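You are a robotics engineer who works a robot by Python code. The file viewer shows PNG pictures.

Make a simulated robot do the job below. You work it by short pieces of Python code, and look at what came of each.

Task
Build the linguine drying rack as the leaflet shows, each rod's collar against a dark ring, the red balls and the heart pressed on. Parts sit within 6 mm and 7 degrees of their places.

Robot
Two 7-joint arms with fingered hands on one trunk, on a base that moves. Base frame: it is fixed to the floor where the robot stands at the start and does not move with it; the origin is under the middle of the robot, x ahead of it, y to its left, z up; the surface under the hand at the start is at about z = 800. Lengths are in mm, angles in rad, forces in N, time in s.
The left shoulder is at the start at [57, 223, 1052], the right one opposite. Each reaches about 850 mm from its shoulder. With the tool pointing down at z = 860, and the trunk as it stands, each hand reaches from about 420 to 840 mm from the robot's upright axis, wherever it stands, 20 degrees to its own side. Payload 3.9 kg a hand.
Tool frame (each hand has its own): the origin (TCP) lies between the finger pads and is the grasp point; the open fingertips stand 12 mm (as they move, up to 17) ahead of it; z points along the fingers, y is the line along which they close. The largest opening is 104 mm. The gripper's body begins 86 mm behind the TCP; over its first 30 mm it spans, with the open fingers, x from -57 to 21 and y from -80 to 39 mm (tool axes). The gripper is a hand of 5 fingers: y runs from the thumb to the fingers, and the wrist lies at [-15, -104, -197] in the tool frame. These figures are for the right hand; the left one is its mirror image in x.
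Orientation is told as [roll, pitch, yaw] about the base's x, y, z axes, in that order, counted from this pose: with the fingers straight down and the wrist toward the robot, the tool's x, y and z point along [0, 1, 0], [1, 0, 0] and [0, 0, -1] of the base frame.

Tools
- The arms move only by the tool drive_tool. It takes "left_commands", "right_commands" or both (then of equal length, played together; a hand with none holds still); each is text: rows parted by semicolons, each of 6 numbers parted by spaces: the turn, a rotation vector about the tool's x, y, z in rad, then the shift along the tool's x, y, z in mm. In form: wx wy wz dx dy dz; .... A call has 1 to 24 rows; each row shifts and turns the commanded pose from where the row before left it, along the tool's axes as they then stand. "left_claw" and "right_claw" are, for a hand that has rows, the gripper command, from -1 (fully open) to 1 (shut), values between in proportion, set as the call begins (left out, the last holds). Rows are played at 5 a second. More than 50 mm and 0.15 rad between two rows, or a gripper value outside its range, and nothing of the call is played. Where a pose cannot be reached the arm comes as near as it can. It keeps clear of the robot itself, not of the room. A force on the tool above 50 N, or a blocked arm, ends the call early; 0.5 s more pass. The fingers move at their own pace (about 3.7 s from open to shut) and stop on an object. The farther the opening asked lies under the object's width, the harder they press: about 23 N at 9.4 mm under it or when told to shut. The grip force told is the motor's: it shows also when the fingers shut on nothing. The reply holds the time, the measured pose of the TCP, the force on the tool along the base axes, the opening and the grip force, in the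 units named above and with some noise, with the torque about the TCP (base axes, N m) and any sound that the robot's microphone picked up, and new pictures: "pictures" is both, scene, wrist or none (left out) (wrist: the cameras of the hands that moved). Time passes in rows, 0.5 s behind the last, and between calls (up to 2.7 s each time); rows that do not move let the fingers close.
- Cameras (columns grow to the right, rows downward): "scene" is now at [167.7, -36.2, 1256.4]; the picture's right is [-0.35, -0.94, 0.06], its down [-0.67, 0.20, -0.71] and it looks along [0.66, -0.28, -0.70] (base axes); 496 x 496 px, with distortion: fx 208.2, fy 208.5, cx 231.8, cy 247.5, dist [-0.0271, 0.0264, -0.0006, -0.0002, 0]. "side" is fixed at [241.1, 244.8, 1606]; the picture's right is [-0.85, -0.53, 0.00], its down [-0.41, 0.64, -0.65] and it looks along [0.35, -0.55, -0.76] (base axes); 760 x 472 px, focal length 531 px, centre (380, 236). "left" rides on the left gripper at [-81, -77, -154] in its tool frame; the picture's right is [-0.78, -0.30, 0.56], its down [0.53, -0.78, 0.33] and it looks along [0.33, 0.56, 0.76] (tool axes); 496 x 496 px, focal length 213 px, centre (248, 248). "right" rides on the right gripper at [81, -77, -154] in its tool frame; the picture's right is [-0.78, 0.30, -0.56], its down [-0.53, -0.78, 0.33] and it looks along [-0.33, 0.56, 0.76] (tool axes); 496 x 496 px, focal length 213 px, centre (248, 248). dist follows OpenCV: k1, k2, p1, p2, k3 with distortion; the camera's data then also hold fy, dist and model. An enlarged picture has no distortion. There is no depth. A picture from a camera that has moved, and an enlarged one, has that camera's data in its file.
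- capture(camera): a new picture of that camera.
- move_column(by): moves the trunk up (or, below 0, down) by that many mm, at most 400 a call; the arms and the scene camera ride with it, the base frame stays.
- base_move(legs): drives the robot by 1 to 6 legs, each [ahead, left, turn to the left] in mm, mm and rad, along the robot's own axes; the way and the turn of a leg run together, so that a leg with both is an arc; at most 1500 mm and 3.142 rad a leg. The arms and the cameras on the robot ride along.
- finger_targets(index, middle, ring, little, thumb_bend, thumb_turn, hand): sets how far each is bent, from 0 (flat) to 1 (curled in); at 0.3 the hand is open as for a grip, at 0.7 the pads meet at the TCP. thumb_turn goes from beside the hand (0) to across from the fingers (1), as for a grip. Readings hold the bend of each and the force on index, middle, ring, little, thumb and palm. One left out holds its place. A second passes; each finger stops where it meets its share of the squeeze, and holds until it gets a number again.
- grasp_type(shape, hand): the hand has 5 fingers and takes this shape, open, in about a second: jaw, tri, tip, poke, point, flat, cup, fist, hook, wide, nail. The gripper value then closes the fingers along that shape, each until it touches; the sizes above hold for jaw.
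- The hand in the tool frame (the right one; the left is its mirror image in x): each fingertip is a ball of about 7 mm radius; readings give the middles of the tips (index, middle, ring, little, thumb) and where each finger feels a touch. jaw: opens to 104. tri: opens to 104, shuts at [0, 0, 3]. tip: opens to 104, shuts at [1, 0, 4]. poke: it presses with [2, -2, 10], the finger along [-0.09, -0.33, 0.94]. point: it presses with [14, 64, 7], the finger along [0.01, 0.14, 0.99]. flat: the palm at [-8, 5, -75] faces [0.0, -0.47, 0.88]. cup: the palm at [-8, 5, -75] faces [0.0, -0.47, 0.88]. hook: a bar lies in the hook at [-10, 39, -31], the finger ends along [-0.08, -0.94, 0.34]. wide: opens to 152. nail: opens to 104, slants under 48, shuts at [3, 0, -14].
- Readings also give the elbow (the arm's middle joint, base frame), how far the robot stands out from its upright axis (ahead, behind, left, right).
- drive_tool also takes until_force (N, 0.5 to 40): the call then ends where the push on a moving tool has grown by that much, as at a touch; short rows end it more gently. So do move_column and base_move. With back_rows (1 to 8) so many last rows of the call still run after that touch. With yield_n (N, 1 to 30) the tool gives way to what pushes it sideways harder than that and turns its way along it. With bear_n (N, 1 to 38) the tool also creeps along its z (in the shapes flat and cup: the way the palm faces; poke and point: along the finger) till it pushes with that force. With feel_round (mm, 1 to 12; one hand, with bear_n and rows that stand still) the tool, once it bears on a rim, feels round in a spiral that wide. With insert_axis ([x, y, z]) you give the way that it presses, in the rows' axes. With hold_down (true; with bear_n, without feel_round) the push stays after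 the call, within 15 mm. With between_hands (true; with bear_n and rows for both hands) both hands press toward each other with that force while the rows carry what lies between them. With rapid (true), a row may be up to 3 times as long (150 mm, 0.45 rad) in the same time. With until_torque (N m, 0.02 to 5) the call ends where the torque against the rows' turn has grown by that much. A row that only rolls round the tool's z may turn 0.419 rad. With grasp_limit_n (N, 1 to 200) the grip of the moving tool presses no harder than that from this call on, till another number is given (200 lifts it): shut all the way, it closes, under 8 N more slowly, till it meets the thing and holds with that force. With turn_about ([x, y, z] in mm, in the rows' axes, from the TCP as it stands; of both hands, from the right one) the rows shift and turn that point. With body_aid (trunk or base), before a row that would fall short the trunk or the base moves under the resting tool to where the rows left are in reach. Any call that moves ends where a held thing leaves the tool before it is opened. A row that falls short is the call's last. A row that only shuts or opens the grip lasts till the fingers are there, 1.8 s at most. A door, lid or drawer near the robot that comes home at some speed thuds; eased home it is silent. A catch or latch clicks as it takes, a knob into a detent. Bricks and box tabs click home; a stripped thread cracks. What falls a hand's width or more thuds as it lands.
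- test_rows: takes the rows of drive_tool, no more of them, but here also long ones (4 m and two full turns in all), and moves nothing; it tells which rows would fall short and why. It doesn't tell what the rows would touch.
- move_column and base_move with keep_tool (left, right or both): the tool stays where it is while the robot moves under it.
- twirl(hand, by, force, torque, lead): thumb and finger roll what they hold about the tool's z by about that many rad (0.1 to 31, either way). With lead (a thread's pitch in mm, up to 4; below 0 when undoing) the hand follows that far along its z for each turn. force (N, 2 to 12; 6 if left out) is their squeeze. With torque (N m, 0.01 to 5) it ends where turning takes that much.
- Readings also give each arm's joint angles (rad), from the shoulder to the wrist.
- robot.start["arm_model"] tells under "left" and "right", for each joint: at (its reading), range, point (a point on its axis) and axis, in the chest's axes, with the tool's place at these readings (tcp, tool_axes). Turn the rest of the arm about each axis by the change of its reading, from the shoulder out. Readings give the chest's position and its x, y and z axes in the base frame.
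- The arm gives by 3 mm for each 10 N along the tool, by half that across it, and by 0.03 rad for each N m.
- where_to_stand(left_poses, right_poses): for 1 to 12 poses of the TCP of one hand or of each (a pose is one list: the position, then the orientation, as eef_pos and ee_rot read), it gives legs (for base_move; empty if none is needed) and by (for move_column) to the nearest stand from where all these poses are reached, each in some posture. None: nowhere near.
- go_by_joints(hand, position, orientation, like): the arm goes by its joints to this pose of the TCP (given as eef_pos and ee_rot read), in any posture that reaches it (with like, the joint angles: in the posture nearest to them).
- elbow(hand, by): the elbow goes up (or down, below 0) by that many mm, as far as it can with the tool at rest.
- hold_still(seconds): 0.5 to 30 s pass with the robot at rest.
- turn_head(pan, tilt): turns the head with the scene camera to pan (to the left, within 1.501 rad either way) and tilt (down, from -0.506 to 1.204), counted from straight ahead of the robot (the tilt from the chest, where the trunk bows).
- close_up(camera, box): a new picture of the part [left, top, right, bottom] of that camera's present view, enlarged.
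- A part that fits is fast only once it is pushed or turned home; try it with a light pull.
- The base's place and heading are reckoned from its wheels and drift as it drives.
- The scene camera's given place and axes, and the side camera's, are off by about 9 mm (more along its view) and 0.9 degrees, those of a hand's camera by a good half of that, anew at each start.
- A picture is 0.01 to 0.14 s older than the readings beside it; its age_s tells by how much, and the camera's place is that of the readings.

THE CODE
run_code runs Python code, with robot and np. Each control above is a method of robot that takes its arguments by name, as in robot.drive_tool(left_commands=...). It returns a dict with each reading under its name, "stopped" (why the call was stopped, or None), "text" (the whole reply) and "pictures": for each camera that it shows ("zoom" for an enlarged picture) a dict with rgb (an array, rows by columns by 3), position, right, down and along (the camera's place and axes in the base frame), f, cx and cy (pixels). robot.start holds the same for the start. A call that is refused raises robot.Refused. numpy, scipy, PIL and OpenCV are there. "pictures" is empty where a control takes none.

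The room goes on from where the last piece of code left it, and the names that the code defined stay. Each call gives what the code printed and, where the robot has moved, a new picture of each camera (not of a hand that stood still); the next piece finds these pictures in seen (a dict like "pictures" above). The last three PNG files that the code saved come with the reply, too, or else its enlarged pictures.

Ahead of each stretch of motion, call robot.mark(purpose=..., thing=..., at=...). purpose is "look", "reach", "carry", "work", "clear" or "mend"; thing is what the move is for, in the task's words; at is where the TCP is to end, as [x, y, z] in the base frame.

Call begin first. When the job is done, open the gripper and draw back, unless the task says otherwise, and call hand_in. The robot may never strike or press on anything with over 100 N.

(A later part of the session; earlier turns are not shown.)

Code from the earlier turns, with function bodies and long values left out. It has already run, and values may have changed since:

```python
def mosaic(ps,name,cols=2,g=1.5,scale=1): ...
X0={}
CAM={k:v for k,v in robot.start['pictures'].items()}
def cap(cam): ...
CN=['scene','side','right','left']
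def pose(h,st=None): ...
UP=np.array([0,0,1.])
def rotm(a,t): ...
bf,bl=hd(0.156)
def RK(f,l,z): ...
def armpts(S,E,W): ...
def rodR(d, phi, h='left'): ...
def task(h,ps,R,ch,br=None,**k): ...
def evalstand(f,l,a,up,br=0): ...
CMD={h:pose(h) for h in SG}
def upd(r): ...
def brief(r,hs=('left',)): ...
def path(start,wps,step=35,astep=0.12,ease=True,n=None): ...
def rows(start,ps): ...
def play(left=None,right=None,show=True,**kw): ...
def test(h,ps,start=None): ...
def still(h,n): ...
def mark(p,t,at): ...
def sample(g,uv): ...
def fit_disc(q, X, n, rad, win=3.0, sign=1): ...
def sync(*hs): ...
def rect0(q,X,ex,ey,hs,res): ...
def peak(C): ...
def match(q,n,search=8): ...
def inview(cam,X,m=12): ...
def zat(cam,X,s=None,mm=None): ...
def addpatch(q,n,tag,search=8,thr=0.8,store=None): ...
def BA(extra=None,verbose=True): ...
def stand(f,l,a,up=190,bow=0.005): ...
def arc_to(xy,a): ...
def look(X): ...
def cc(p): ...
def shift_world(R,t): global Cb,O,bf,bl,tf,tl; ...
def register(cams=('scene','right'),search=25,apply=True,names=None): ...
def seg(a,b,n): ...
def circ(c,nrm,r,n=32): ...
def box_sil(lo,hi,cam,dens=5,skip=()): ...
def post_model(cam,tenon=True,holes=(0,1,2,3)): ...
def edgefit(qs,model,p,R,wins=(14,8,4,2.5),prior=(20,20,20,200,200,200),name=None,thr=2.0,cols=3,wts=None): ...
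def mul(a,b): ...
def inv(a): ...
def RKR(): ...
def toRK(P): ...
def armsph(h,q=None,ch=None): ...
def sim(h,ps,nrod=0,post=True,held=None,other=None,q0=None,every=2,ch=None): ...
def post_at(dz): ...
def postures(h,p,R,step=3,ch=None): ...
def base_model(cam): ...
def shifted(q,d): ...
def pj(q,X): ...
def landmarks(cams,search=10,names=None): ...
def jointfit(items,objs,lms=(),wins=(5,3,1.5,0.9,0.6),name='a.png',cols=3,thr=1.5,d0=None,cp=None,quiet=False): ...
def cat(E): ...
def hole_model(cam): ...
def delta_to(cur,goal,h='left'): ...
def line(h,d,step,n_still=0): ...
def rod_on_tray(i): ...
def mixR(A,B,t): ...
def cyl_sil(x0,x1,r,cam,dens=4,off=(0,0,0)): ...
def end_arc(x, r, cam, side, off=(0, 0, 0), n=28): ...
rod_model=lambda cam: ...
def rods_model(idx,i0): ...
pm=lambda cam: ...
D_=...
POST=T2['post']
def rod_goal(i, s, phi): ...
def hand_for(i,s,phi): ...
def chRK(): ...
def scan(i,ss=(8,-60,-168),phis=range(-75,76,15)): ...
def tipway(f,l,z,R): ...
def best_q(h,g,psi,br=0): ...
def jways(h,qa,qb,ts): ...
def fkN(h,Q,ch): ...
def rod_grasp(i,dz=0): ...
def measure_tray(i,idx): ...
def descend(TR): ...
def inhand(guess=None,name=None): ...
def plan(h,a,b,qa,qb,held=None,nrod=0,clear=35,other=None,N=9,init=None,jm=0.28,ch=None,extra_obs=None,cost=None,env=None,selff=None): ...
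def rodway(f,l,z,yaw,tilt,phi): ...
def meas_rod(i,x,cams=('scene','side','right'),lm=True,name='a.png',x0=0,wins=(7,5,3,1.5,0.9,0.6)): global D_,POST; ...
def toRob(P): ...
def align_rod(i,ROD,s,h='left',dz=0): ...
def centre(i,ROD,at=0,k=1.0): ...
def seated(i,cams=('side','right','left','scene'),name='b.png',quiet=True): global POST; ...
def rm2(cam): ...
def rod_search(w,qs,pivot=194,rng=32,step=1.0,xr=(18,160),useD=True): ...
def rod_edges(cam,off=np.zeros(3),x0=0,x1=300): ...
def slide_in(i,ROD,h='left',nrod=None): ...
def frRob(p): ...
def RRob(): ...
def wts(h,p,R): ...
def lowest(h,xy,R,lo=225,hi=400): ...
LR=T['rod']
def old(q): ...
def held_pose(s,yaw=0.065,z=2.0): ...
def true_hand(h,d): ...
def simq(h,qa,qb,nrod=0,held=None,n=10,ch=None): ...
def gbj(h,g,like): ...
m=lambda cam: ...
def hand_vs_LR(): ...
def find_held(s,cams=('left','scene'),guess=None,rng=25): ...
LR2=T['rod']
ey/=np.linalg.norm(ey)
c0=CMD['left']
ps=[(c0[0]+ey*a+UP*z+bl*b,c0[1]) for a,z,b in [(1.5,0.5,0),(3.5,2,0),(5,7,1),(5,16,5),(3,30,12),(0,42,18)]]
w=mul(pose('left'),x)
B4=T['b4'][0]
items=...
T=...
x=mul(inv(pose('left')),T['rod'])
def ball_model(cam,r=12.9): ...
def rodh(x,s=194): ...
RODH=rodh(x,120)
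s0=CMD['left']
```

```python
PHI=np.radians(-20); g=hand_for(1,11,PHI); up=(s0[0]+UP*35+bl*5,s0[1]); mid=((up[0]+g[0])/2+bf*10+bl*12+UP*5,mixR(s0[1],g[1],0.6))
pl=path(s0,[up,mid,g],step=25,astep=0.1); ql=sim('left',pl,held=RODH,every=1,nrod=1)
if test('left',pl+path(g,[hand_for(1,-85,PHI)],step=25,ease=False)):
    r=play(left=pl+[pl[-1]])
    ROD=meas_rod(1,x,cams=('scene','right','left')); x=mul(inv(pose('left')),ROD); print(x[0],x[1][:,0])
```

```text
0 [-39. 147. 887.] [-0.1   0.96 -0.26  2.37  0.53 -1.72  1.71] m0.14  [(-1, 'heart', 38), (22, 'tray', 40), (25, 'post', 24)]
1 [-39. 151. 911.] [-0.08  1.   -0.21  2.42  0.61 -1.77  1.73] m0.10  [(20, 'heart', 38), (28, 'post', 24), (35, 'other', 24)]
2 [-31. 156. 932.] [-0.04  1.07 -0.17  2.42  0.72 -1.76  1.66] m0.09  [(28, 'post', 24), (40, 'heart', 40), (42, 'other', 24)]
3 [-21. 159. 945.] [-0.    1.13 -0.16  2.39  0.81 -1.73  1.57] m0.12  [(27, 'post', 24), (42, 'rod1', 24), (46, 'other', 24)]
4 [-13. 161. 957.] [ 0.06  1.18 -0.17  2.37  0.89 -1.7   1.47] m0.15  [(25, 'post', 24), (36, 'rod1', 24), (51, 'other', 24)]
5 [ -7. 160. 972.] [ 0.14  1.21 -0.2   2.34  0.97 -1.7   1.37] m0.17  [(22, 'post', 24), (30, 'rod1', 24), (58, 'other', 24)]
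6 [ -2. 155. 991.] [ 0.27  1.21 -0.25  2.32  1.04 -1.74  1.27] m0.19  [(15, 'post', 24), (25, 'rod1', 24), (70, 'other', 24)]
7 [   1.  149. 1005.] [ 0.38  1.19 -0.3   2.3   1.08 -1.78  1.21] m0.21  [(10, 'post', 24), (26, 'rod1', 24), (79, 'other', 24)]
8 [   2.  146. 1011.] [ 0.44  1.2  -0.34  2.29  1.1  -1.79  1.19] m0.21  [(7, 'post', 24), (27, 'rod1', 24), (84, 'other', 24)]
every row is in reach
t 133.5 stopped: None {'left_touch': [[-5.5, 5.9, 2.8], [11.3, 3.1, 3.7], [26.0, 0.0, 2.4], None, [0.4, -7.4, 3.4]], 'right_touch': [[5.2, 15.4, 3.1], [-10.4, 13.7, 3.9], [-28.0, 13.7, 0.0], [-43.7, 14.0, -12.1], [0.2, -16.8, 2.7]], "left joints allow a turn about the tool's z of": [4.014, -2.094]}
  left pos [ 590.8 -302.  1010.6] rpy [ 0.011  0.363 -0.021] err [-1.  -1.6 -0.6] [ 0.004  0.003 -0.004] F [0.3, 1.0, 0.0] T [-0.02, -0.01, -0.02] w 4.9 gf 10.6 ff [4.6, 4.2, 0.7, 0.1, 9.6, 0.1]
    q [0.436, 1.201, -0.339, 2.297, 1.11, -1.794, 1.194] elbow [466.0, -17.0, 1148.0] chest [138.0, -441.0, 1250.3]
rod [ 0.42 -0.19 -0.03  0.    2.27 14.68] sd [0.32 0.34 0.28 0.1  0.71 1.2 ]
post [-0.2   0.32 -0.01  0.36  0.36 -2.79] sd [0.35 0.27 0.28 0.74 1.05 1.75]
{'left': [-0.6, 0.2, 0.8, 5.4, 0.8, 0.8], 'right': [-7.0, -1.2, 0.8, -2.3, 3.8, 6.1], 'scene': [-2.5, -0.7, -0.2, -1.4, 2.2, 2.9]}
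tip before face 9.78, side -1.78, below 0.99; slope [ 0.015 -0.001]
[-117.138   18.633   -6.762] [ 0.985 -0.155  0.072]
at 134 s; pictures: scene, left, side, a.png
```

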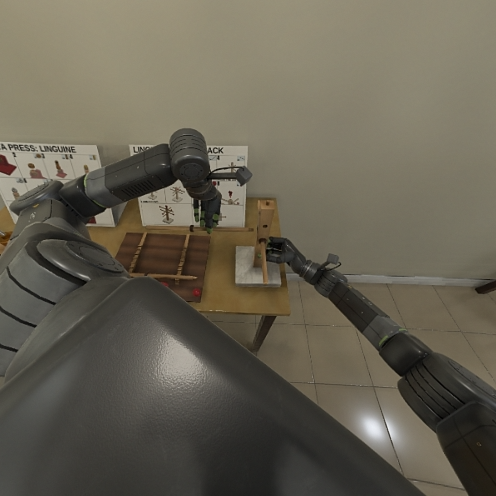

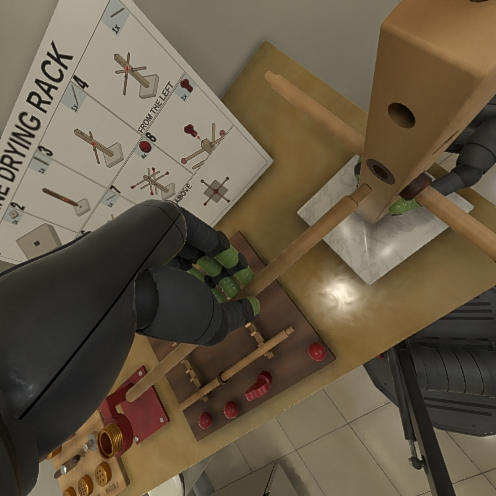

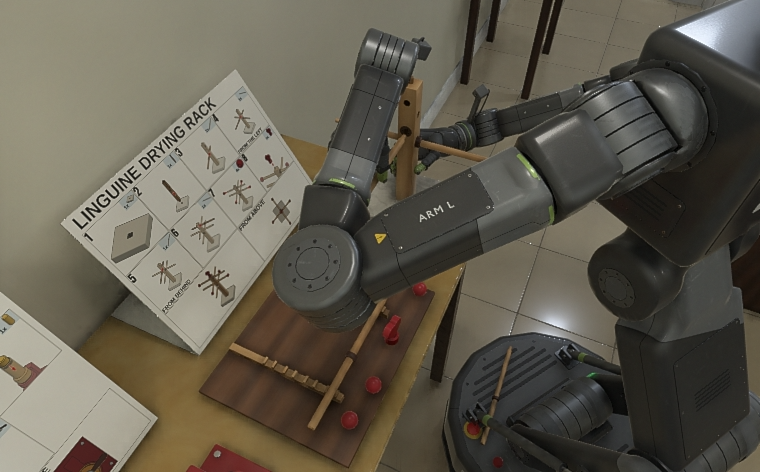

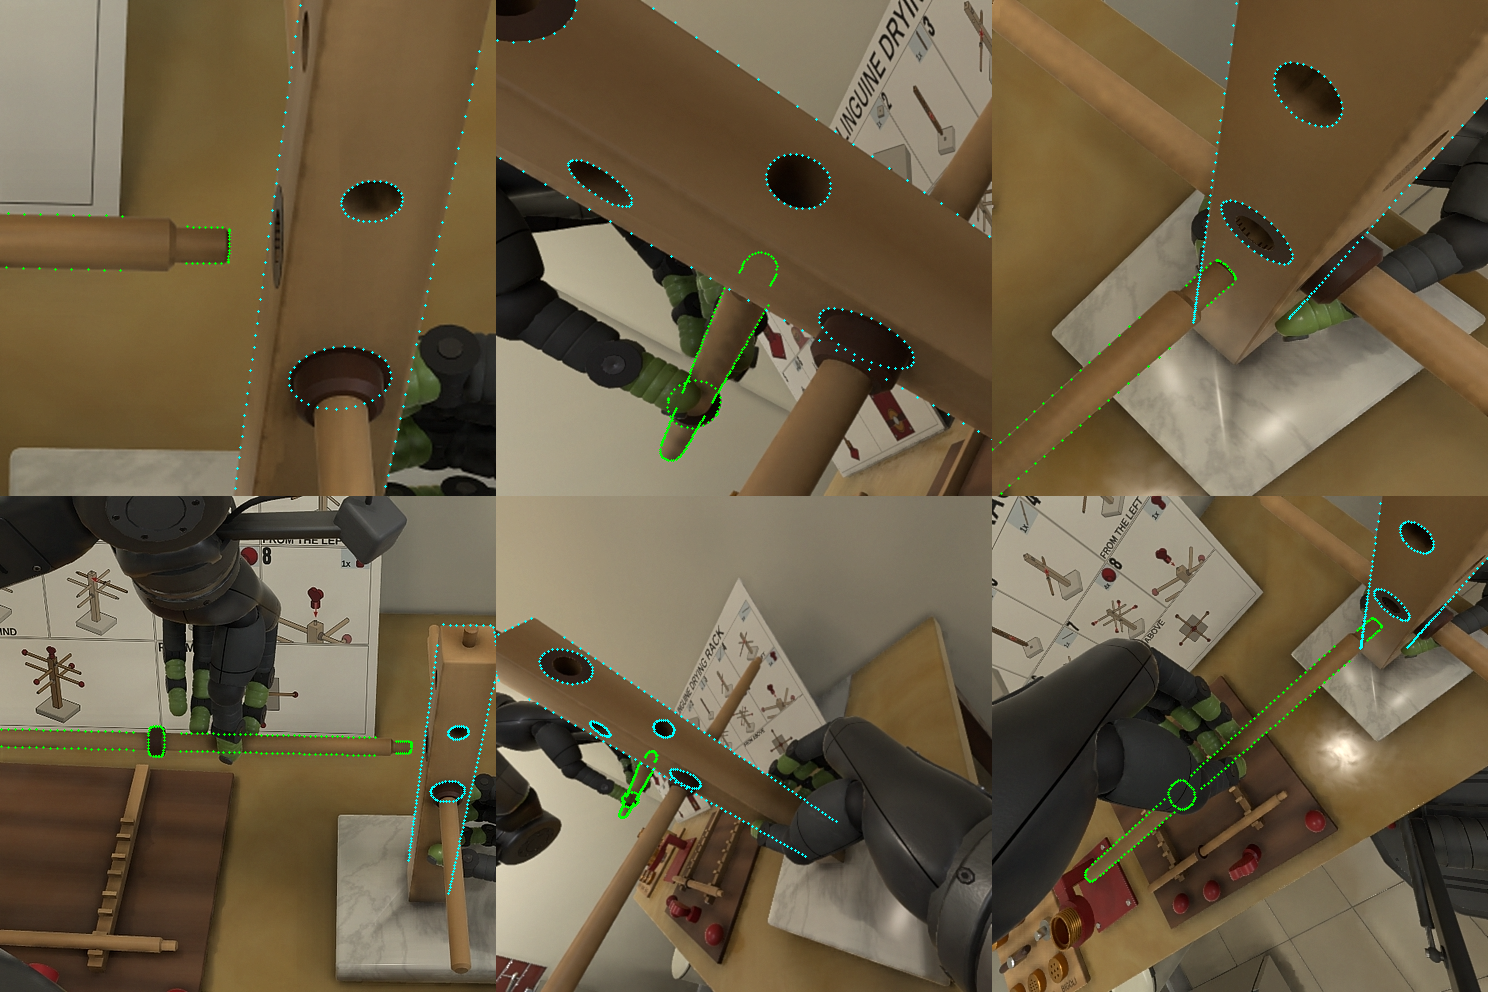

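```python
mark('work','rod 2',RK(0,50,1010))
g1,dirn=align_rod(1,ROD,4)
ps=path(CMD['left'],[g1],step=4,ease=False)+path(g1,[(g1[0]+dirn*9,g1[1])],step=3,ease=False)
r=play(left=ps,until_force=2)
CS=('scene','right','left')
ROD=meas_rod(1,x,cams=CS,x0=8,wins=(4,3,2,1.5,.9,.6)); x=mul(inv(pose('left')),ROD); print(x[0],x[1][:,0])
```

```text
t 135.0 stopped: None {'left_touch': [[-5.7, 6.1, 2.9], [11.4, 3.0, 3.8], [26.4, -0.3, 2.8], None, [1.1, -7.0, 4.4]], 'right_touch': [[5.9, 15.2, 3.6], [-11.4, 13.6, 4.3], [-28.4, 14.3, -0.5], [-43.0, 13.8, -12.6], [0.2, -16.4, 3.1]], "left joints allow a turn about the tool's z of": [4.014, -2.094]}
  left pos [ 594.  -315.5 1011.4] rpy [ 0.007  0.362 -0.009] err [-0.1 -0.5 -0.7] [ 0.     0.003 -0.006] F [-0.6, -0.2, -0.5] T [0.01, 0.0, -0.01] w 5.3 gf 9.8 ff [4.5, 4.7, 0.5, 0.1, 9.8, 0.1]
    q [0.531, 1.166, -0.438, 2.283, 1.094, -1.812, 1.234] elbow [474.4, -31.1, 1143.2] chest [138.8, -440.8, 1251.5]
rod [ 0.02 -1.28  1.39  0.    4.3   5.87] sd [0.38 0.36 0.29 0.1  0.77 1.24]
post [-0.1  -0.02 -0.11 -0.18  0.4  -1.68] sd [0.35 0.28 0.29 0.75 1.08 1.74]
{'left': [-0.2, -0.2, -0.1, 3.4, -1.0, 1.2], 'right': [-7.0, -1.1, 1.0, -2.0, 3.6, 6.3], 'scene': [-2.8, -0.5, -0.3, -1.0, 2.5, 3.0]}
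tip before face -4.08, side -0.88, below 0.51; slope [0.007 0.001]
[-117.416   17.38    -5.371] [ 0.987 -0.149  0.067]
at 135 s; pictures: scene, left, side, a.png
```

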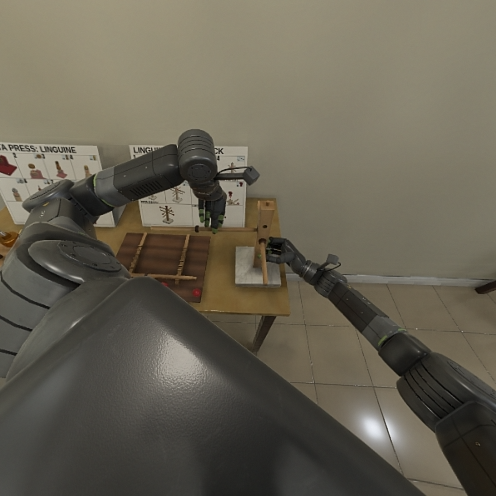

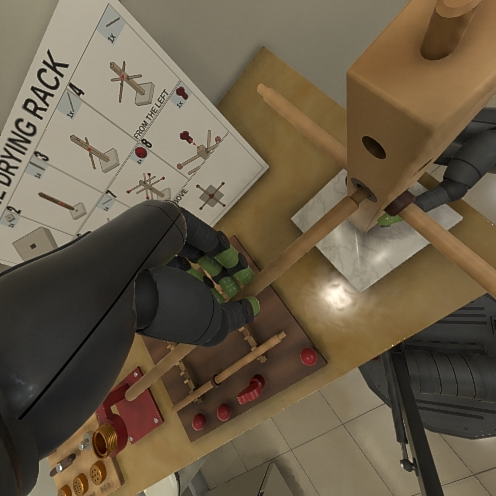

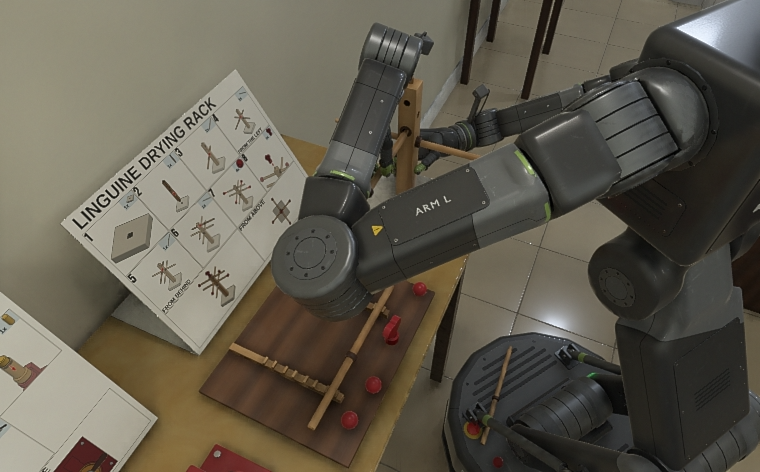

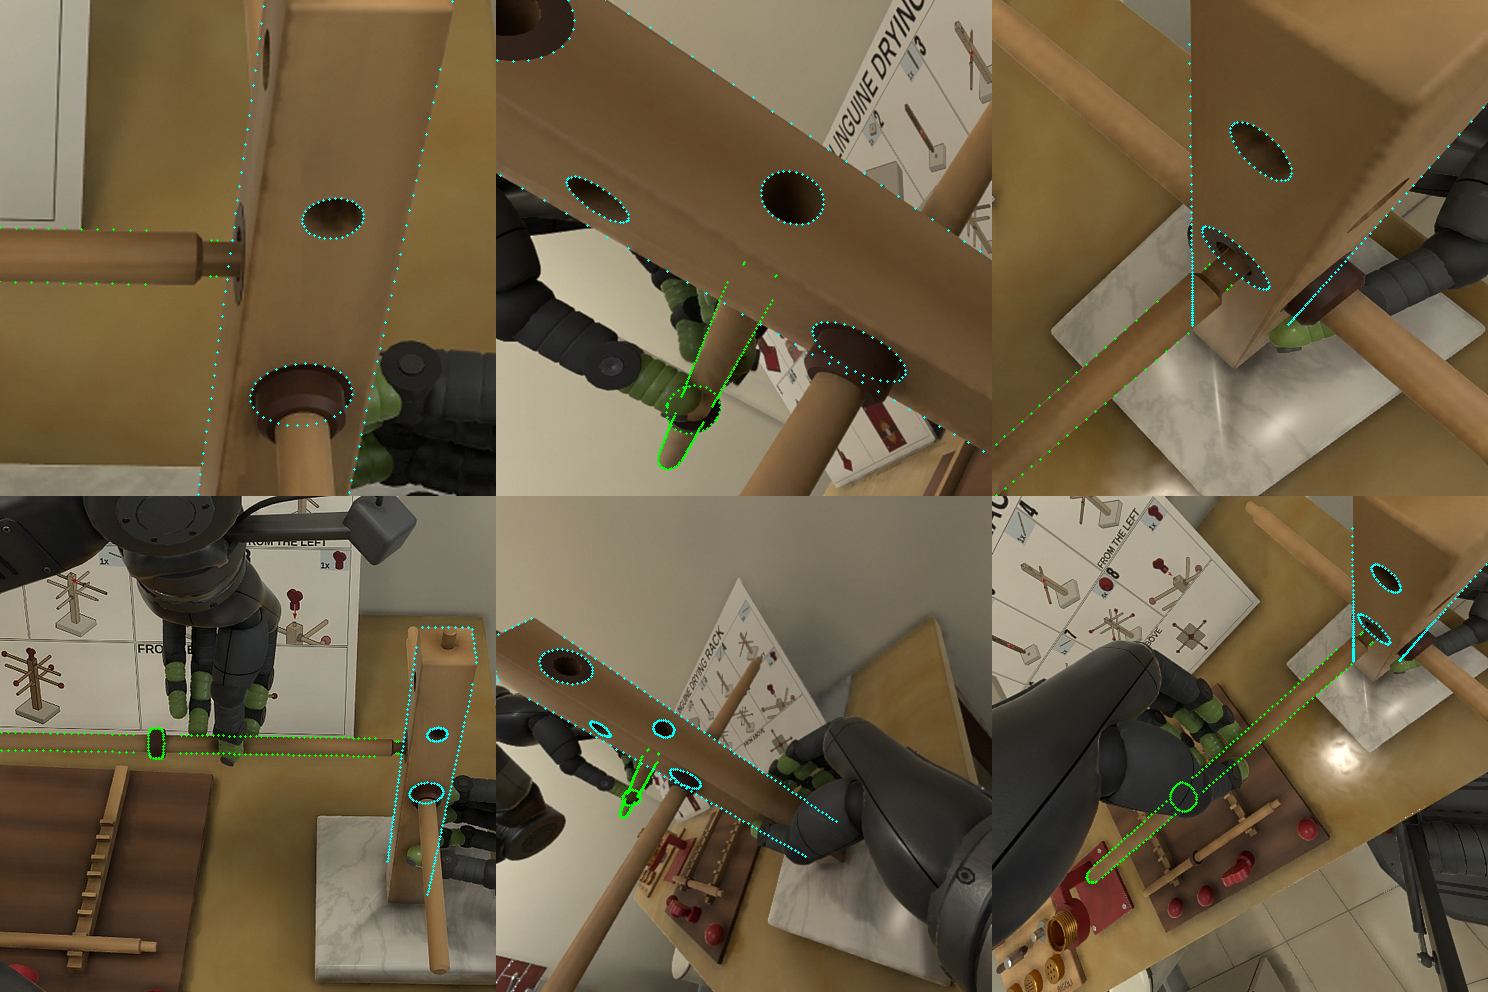

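```python
def depth(i,ROD): return -mul(inv(rod_goal(i,0,0)),ROD)[0][0]
def step_in(i,ROD,x,to,cams,h='left',step=2.0,n_still=0,name='a.png'):
    dirn=-rod_goal(i,0,0)[1][:,0]; c=centre(i,ROD,13); c0=CMD[h]; g1=(c0[0]+c+dirn*min(1,to-depth(i,ROD)),c0[1]); g2=(c0[0]+c+dirn*(to-depth(i,ROD)),c0[1])
    r=play(**{h:[g1]+path(g1,[g2],step=step,ease=False)+[g2]*n_still},until_force=2)
    ROD=meas_rod(i,x,cams=cams,x0=to+2,wins=(3,2,1.5,.9,.6),name=name); x=mul(inv(pose(h)),ROD); print('in hand',x[0],x[1][:,0]); return r,ROD,x
r,ROD,x=step_in(1,ROD,x,10,CS)
if not r['stopped'] and np.linalg.norm(centre(1,ROD,13))<0.8:
    r,ROD,x=step_in(1,ROD,x,16.5,CS,step=1.5,n_still=2)
```

```text
t 136.2 stopped: None {'left_touch': [[-5.9, 6.4, 1.9], [11.4, 3.4, 3.9], [26.6, 0.2, 3.6], None, [0.9, -7.4, 4.3]], 'right_touch': [[6.4, 15.2, 3.7], [-11.4, 13.7, 4.2], [-28.6, 14.1, 0.0], [-42.4, 13.8, -12.1], [-0.1, -16.6, 3.0]], "left joints allow a turn about the tool's z of": [4.014, -2.094]}
  left pos [ 596.2 -323.  1011.5] rpy [ 0.007  0.362 -0.009] err [ 0.4 -2.3 -1.2] [ 0.     0.003 -0.006] F [0.0, -0.1, -0.5] T [0.02, 0.02, -0.01] w 5.3 gf 10.4 ff [4.5, 4.6, 0.5, 0.1, 9.7, 0.0]
    q [0.599, 1.166, -0.511, 2.276, 1.101, -1.805, 1.255] elbow [481.3, -33.0, 1147.3] chest [137.3, -442.1, 1251.2]
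rod [ 1.42 -0.65  0.14  0.    0.93 -0.22] sd [0.38 0.37 0.3  0.1  0.78 1.26]
post [ 0.09 -0.03 -0.09  0.06 -0.29 -0.09] sd [0.36 0.28 0.29 0.74 1.08 1.74]
{'left': [-0.8, -0.3, 0.2, 3.5, -0.1, -0.4], 'right': [-6.7, -1.1, 1.0, -2.1, 3.3, 6.1], 'scene': [-2.9, -0.4, -0.3, -0.9, 2.7, 3.2]}
tip before face -10.37, side -0.59, below 0.24; slope [0.007 0.   ]
in hand [-116.125   16.531   -5.137] [ 0.987 -0.149  0.066]
t 138.2 stopped: None {'left_mean force': [-0.05, 0.34, -0.26], 'left_touch': [[-5.7, 5.9, 3.0], [11.2, 2.8, 4.5], [27.0, -0.3, 3.2], None, [1.6, -7.1, 3.6]], 'right_mean force': [0.94, 0.23, -0.04], 'right_touch': [[7.5, 14.1, 4.0], [-10.4, 14.2, 3.8], [-27.5, 13.9, -0.4], [-42.7, 14.6, -11.6], [-0.3, -17.8, 2.8]], "left joints allow a turn about the tool's z of": [4.014, -2.094]}
  left pos [ 598.1 -328.5 1010.5] rpy [ 0.008  0.364 -0.009] err [ 0.8 -1.8 -2.4] [ 0.001  0.005 -0.006] F [-0.1, -0.3, -0.4] T [-0.01, -0.01, 0.0] w 5.3 gf 10.3 ff [4.5, 4.7, 0.8, 0.0, 9.9, 0.0]
    q [0.62, 1.136, -0.525, 2.264, 1.091, -1.827, 1.258] elbow [486.9, -38.9, 1143.3] chest [137.7, -441.9, 1251.2]
rod [-0.42 -0.49 -1.35 -0.   -2.05  1.35] sd [0.38 0.38 0.29 0.1  0.77 1.26]
post [ 0.06 -0.11 -0.06 -0.13 -0.48  1.95] sd [0.36 0.28 0.29 0.74 1.08 1.85]
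{'left': [-0.4, -0.4, -0.3, 3.0, -0.1, -1.5], 'right': [-6.5, -0.3, 1.6, -1.4, 2.0, 4.3], 'scene': [-2.9, -0.2, -0.6, -0.6, 2.8, 3.4]}
tip before face -16.43, side 0.40, below -0.10; slope [0.01  0.001]
in hand [-116.522   16.093   -6.51 ] [ 0.987 -0.148  0.068]
at 138 s; pictures: scene, left, side, a.png
```

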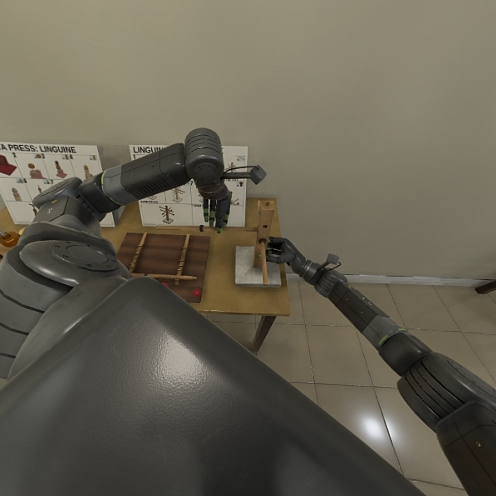

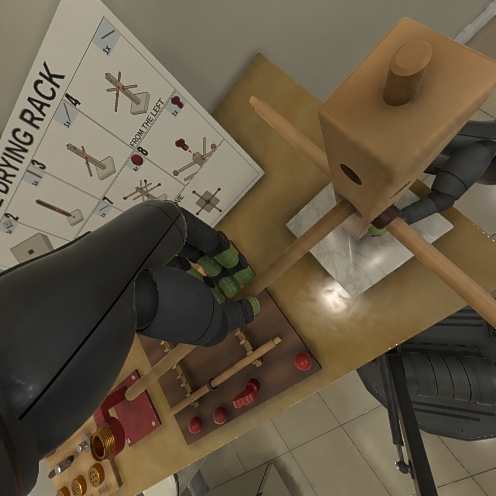

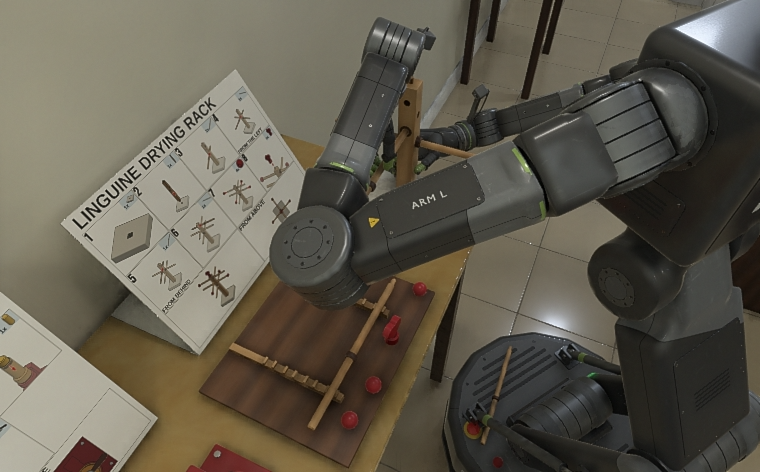

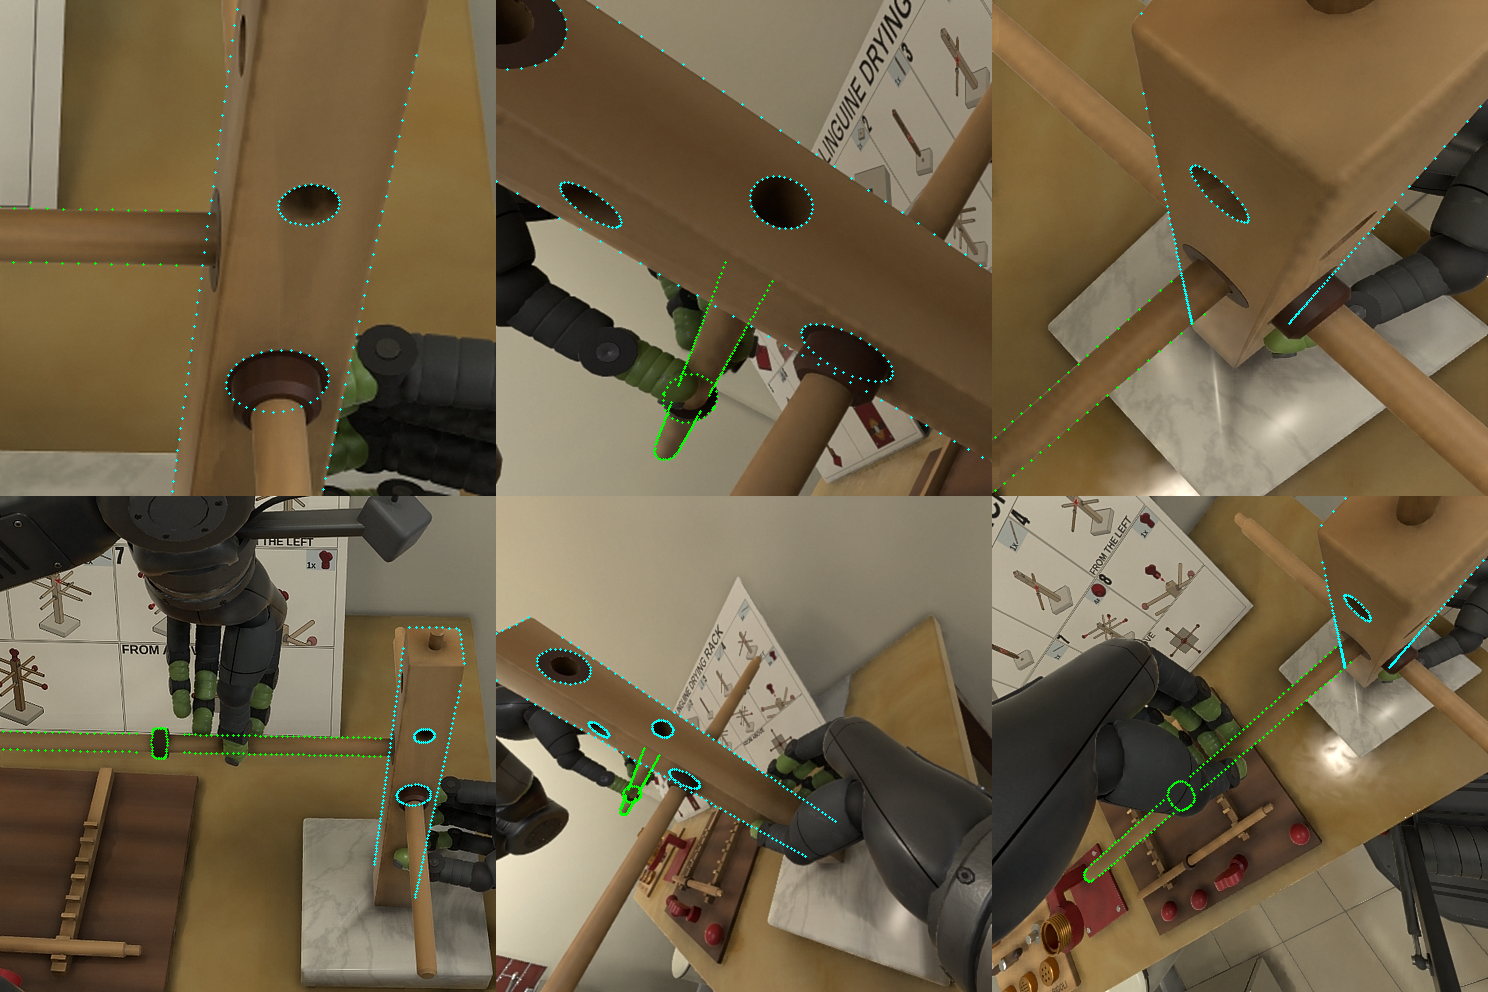

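```python
r=play(left=line('left',dirn*63.5,5),until_force=2.5)
if not r['stopped']:
    ROD=meas_rod(1,x,cams=('scene','right'),wins=(3,2,1.5,.9,.6),name=None); x=mul(inv(pose('left')),ROD); print(x[0],x[1][:,0])
    r=play(left=still('left',1),left_claw=0.35)
    xn=held_pose(205,0.09,2.5); Rn=mul((ROD[0]+UP*2.5,ROD[1]),inv(xn)); gn=delta_to(pose('left'),(Rn[0]-UP*7,Rn[1]))
    r=play(left=path(CMD['left'],[gn],step=22)+[gn])
    for c in CN: cap(c)
    w=(ROD[0]+UP*2,rotm(bf,-0.032)@ROD[1])
    ROD=meas_rod(1,mul(inv(pose('left')),w),cams=CS); x=mul(inv(pose('left')),ROD); a=-x[0][0]/x[1][0,0]; print('rod at TCP',a,x[0]+a*x[1][:,0],x[1][:,0])
```

```text
t 141.4 stopped: None {'left_touch': [[-6.1, 5.2, 2.5], [11.2, 3.0, 4.3], [26.8, 0.2, 3.3], None, [0.9, -7.7, 3.6]], 'right_touch': [[6.4, 13.5, 3.5], [-8.8, 14.3, 4.4], [-27.9, 13.4, 0.3], [-42.3, 14.5, -11.4], [0.0, -17.6, 3.7]], "left joints allow a turn about the tool's z of": [4.014, -2.094]}
  left pos [ 607.4 -391.  1011.9] rpy [ 0.008  0.364 -0.008] err [-0.1 -1.7 -1.2] [ 0.001  0.005 -0.005] F [0.5, -0.3, -0.1] T [-0.03, 0.01, 0.04] w 6.2 gf 10.0 ff [4.5, 4.6, 0.9, 0.0, 10.0, 0.1]
    q [0.958, 1.0, -0.899, 2.166, 1.082, -1.824, 1.391] elbow [534.1, -91.4, 1157.9] chest [137.7, -442.4, 1251.7]
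rod [-0.41 -0.27  0.63  0.   -9.6  10.78] sd [0.46 0.68 0.33 0.1  0.9  1.61]
post [ 0.33  0.25  0.08 -0.31 -0.81  0.41] sd [0.59 0.38 0.33 0.85 1.15 2.  ]
{'right': [-6.3, -1.6, 1.1, -1.2, 3.7, 4.0], 'scene': [-3.0, -0.4, -0.2, -0.9, 2.6, 3.2]}
tip before face -80.33, side -1.05, below -0.72; slope [0.016 0.013]
[-117.008   15.898   -5.904] [ 0.987 -0.137  0.078]
t 143.0 stopped: None {'left_mean force': [0.1, -0.17, 0.0], 'right_mean force': [0.97, 0.21, 0.64], 'right_touch': [[5.5, 14.1, 4.0], [-11.2, 14.0, 3.7], [-27.2, 14.5, -0.4], [-43.3, 13.5, -11.8], [0.1, -18.7, 3.3]], "left joints allow a turn about the tool's z of": [4.014, -2.094]}
  left pos [ 607.5 -390.9 1012.1] rpy [ 0.008  0.362 -0.009] err [ 0.  -1.6 -1. ] [ 0.001  0.003 -0.006] F [-1.2, -0.5, 0.9] T [-0.01, 0.0, 0.01] w 32.6 gf 0.2 ff [0.0, 0.0, 0.1, 0.1, 0.0, 0.1]
    q [0.958, 1.0, -0.899, 2.166, 1.084, -1.824, 1.391] elbow [533.8, -89.7, 1155.8] chest [137.7, -442.4, 1251.6]
t 144.6 stopped: None {'right_touch': [[6.6, 13.8, 3.8], [-10.7, 14.3, 5.1], [-27.2, 13.1, 0.0], [-42.0, 13.5, -11.7], [-0.6, -17.8, 2.4]], "left joints allow a turn about the tool's z of": [4.014, -1.745]}
  left pos [ 592.7 -305.8 1005.1] rpy [-0.051  0.348  0.05 ] err [-2.1 -2.2 -0.8] [ 0.002 -0.004  0.   ] F [-0.8, 0.2, -1.3] T [-0.02, 0.01, -0.02] w 32.6 gf 0.0 ff [0.0, 0.0, 0.0, 0.1, 0.1, 0.0]
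    q [0.766, 1.396, -0.805, 2.309, 1.173, -1.529, 1.382] elbow [463.4, 1.8, 1210.3] chest [138.6, -439.9, 1251.8]
rod [ -0.02   1.38   0.2   -0.     6.52 -18.14] sd [0.36 0.42 0.29 0.1  0.82 1.37]
post [ 0.09  0.16 -0.01  0.3  -0.51 -0.61] sd [0.33 0.29 0.27 0.77 1.03 1.84]
{'left': [-1.1, 0.5, -1.1, 3.6, 2.0, 2.9], 'right': [-6.3, -1.5, 1.1, -0.8, 3.5, 4.4], 'scene': [-3.0, -0.4, -0.3, -1.0, 2.5, 3.1]}
tip before face -80.52, side 0.21, below -2.08; slope [0.001 0.033]
rod at TCP 204.9265345313145 [ 0.    -0.94   0.674] [ 0.996 -0.091  0.021]
at 145 s; pictures: scene, left, side, a.png
```

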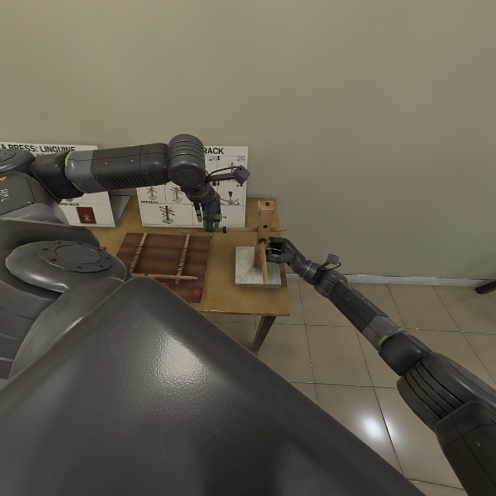

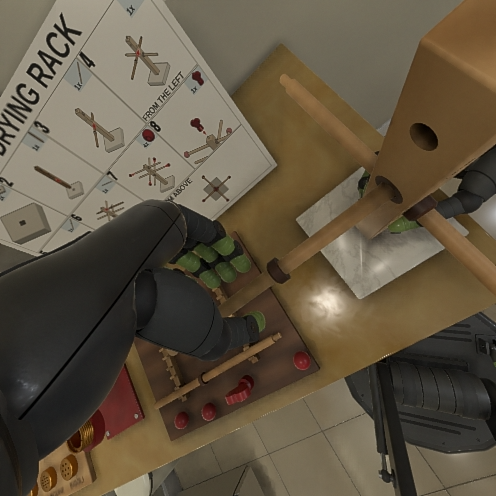

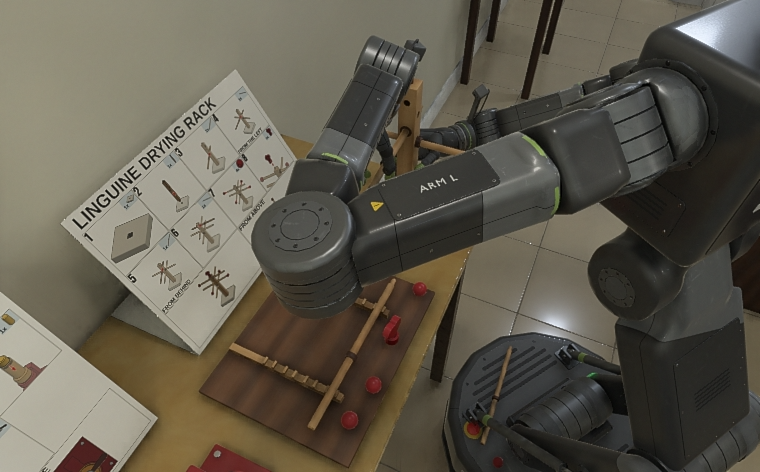

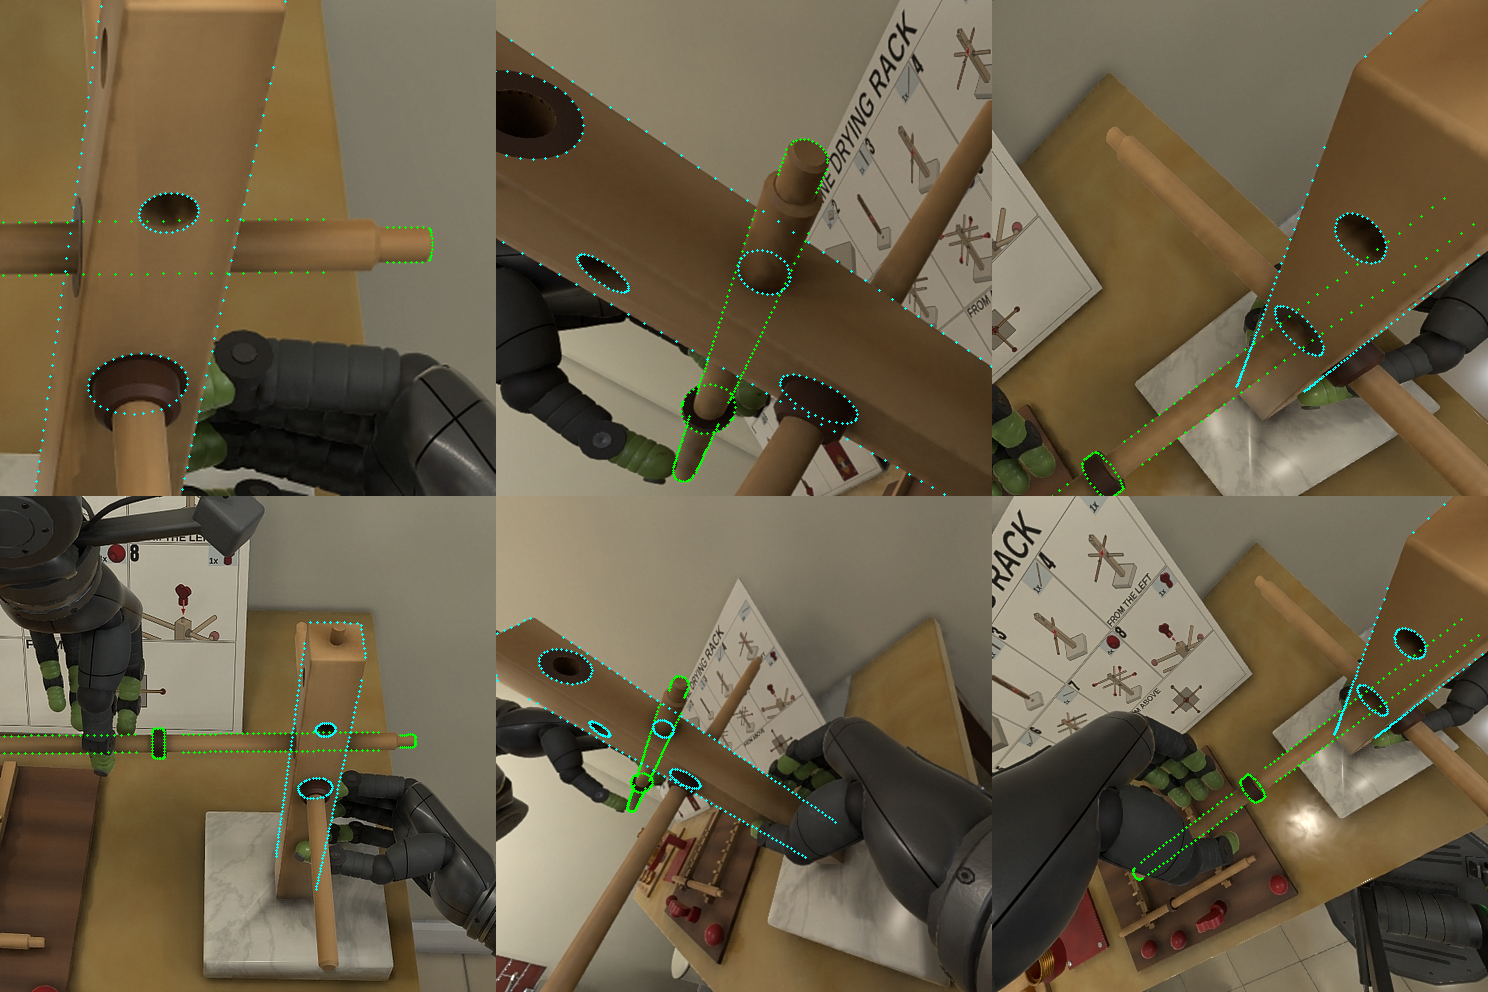

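```python
c0=CMD['left']; g=(c0[0]-c0[1][:,2]*1.8,c0[1]); r=play(left=[g,g],left_claw=1.0,grasp_limit_n=10)
c=centre(1,ROD,205); rem=168-depth(1,ROD)
ps=path(g,[(g[0]+c+dirn*4,g[1])],step=3,ease=False); ps+=path(ps[-1],[(g[0]+c+dirn*(rem-6),g[1])],step=5,ease=False); ps+=path(ps[-1],[(g[0]+c+dirn*(rem+2.5),g[1])],step=2.2,ease=False)
if test('left',ps): r=play(left=ps,until_force=3); seated(1,cams=('scene','right'))
```

```text
t 145.4 stopped: None {'right_touch': [[5.2, 14.8, 3.8], [-11.0, 13.7, 3.7], [-27.0, 13.8, -0.2], [-42.4, 14.4, -11.6], [0.5, -17.7, 2.4]], "left joints allow a turn about the tool's z of": [4.014, -1.745]}
  left pos [ 594.7 -305.4 1006.2] rpy [-0.048  0.351  0.051] err [-0.7 -1.9 -1.4] [ 0.004 -0.001  0.   ] F [-0.1, -0.5, 0.3] T [0.0, -0.01, -0.01] w 13.1 gf 0.0 ff [0.1, 0.0, 0.1, 0.0, 0.2, 0.1]
    q [0.77, 1.396, -0.801, 2.306, 1.178, -1.534, 1.379] elbow [460.4, 3.8, 1208.4] chest [138.6, -440.1, 1251.8]
every row is in reach
t 148.9 stopped: stopped in row 15 (left hand): the force on the tool changed by as much as was asked; the commanded pose now lies on the row's line, as far along as the tool got {'left_touch': [[-7.5, 6.2, 2.7], [9.9, 4.8, 4.2], [27.7, 3.3, 1.9], None, [-0.2, -5.7, 4.0]], 'right_touch': [[7.5, 14.0, 4.4], [-10.9, 13.8, 4.4], [-26.6, 14.3, -0.5], [-43.8, 13.8, -11.6], [0.2, -17.5, 3.2]], "left joints allow a turn about the tool's z of": [4.189, -1.745], 'stopped in row 15 (left hand)': "the force on the tool changed by as much as was asked; the commanded pose now lies on the row's line, as far along as the tool got"}
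  left pos [ 601.1 -353.8 1010.7] rpy [-0.051  0.352  0.048] err [-8.3 38.5 -1.9] [ 0.002  0.    -0.002] F [-0.5, -1.3, 0.3] T [0.01, 0.03, -0.03] w 6.1 gf 9.9 ff [4.6, 3.0, 1.7, 0.1, 9.9, 0.0]
    q [0.859, 1.171, -0.819, 2.251, 1.121, -1.71, 1.435] elbow [502.4, -44.2, 1171.5] chest [138.1, -441.3, 1251.1]
rod 2 gap [11.9  -0.81 -0.21] slope [0.009 0.001] post [ -0.309  -0.371 830.054] [-0.003  0.005  0.001]
at 149 s; pictures: scene, left, side, b.png
```

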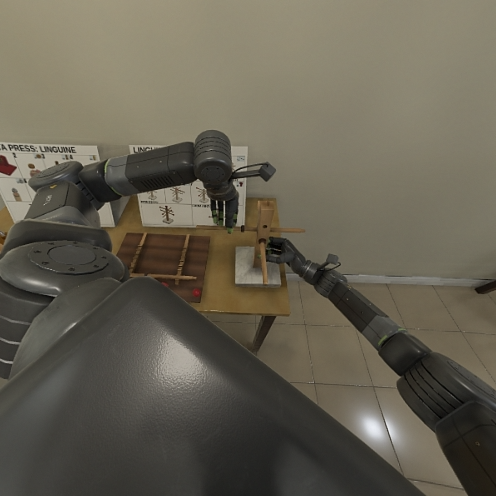

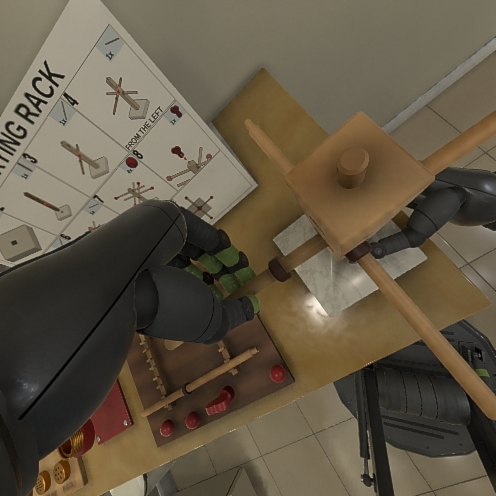

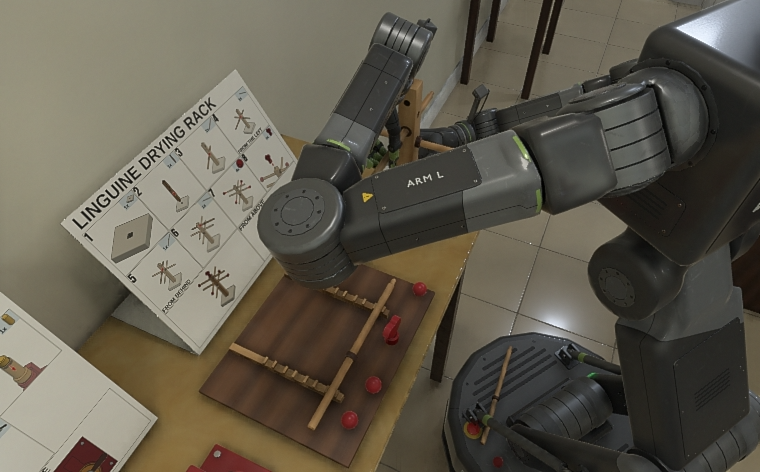

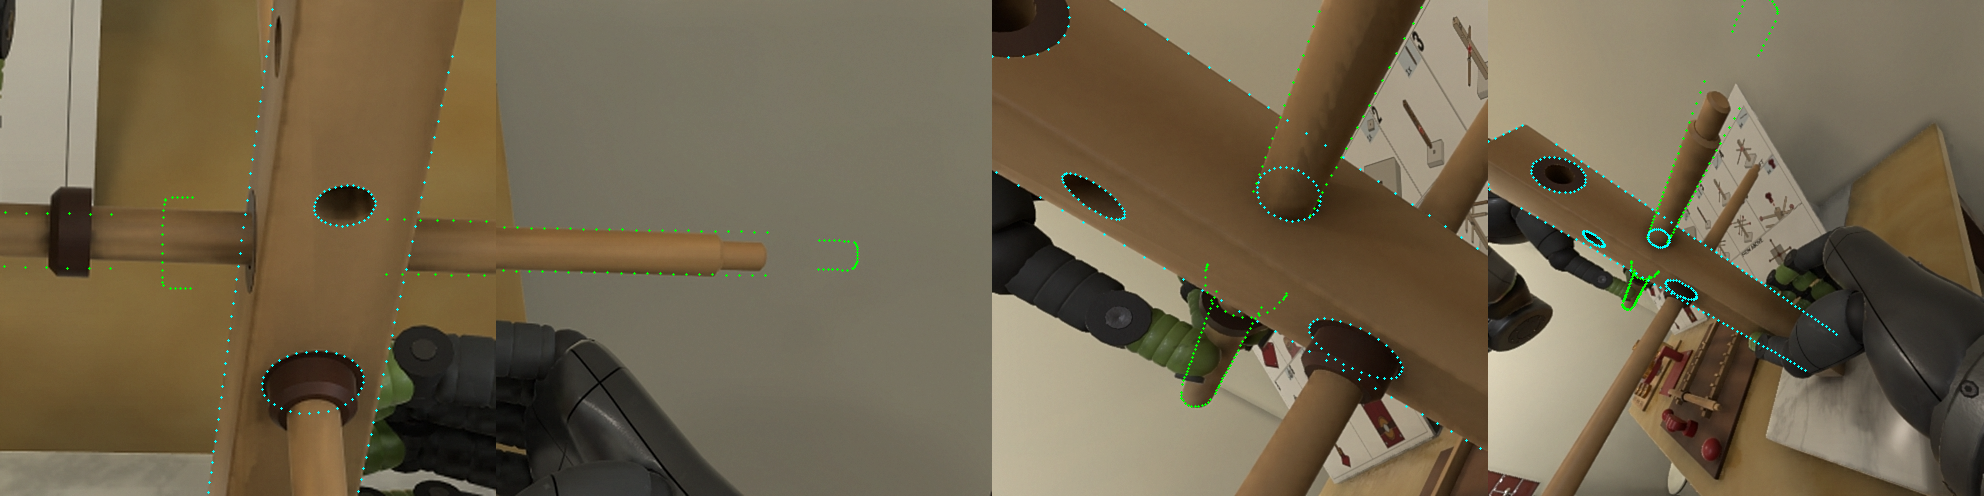

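```python
print(toRK(cc(CAM['left'])['position']),toRK(cc(CAM['right'])['position']),toRK(pose('left')[0]),r['right_force'],r['right_torque'])
ROD=meas_rod(1,held_pose(205,0.09),cams=CS,name='b.png'); x=mul(inv(pose('left')),ROD); a=-x[0][0]/x[1][0,0]; print('rod at TCP',a,x[0]+a*x[1][:,0],x[1][:,0])
mosaic([zat('scene',RK(0,10,1110),mm=260),zat('side',RK(0,10,1110),mm=260),CAM['right']],'a.png',cols=3,g=1.3)
print([round(float((p[0]-g[0])@dirn),1) for p in ps])
```

```text
[ -20.369   21.766 1173.009] [ -80.873 -161.648  990.572] [   2.351   92.173 1010.7  ] [1.7, -0.1, -0.3] [-0.02, -0.13, 0.0]
rod [-1.85 -1.71  2.25  0.   18.3  17.7 ] sd [0.4  0.5  0.25 0.1  0.87 1.43]
post [-0.3  -0.05  0.11 -0.32  0.23 -3.48] sd [0.37 0.32 0.2  0.84 0.98 2.01]
{'left': [0.0, -0.7, -0.1, 3.5, -2.3, 0.8], 'right': [-6.3, -0.9, 0.7, 0.1, 3.5, 5.0], 'scene': [-3.3, -0.0, -0.6, -0.5, 2.8, 3.0]}
tip before face -131.30, side -3.42, below -0.59; slope [0.031 0.002]
rod at TCP 206.74149788067996 [0.    1.154 0.47 ] [ 0.997 -0.072 -0.018]
[1.3, 2.7, 4.0, 8.8, 13.7, 18.5, 23.4, 28.2, 33.1, 37.9, 42.7, 47.6, 52.4, 57.3, 62.1, 67.0, 71.8, 76.6, 81.5, 83.6, 85.7, 87.9, 90.0]
at 149 s; pictures: b.png
```

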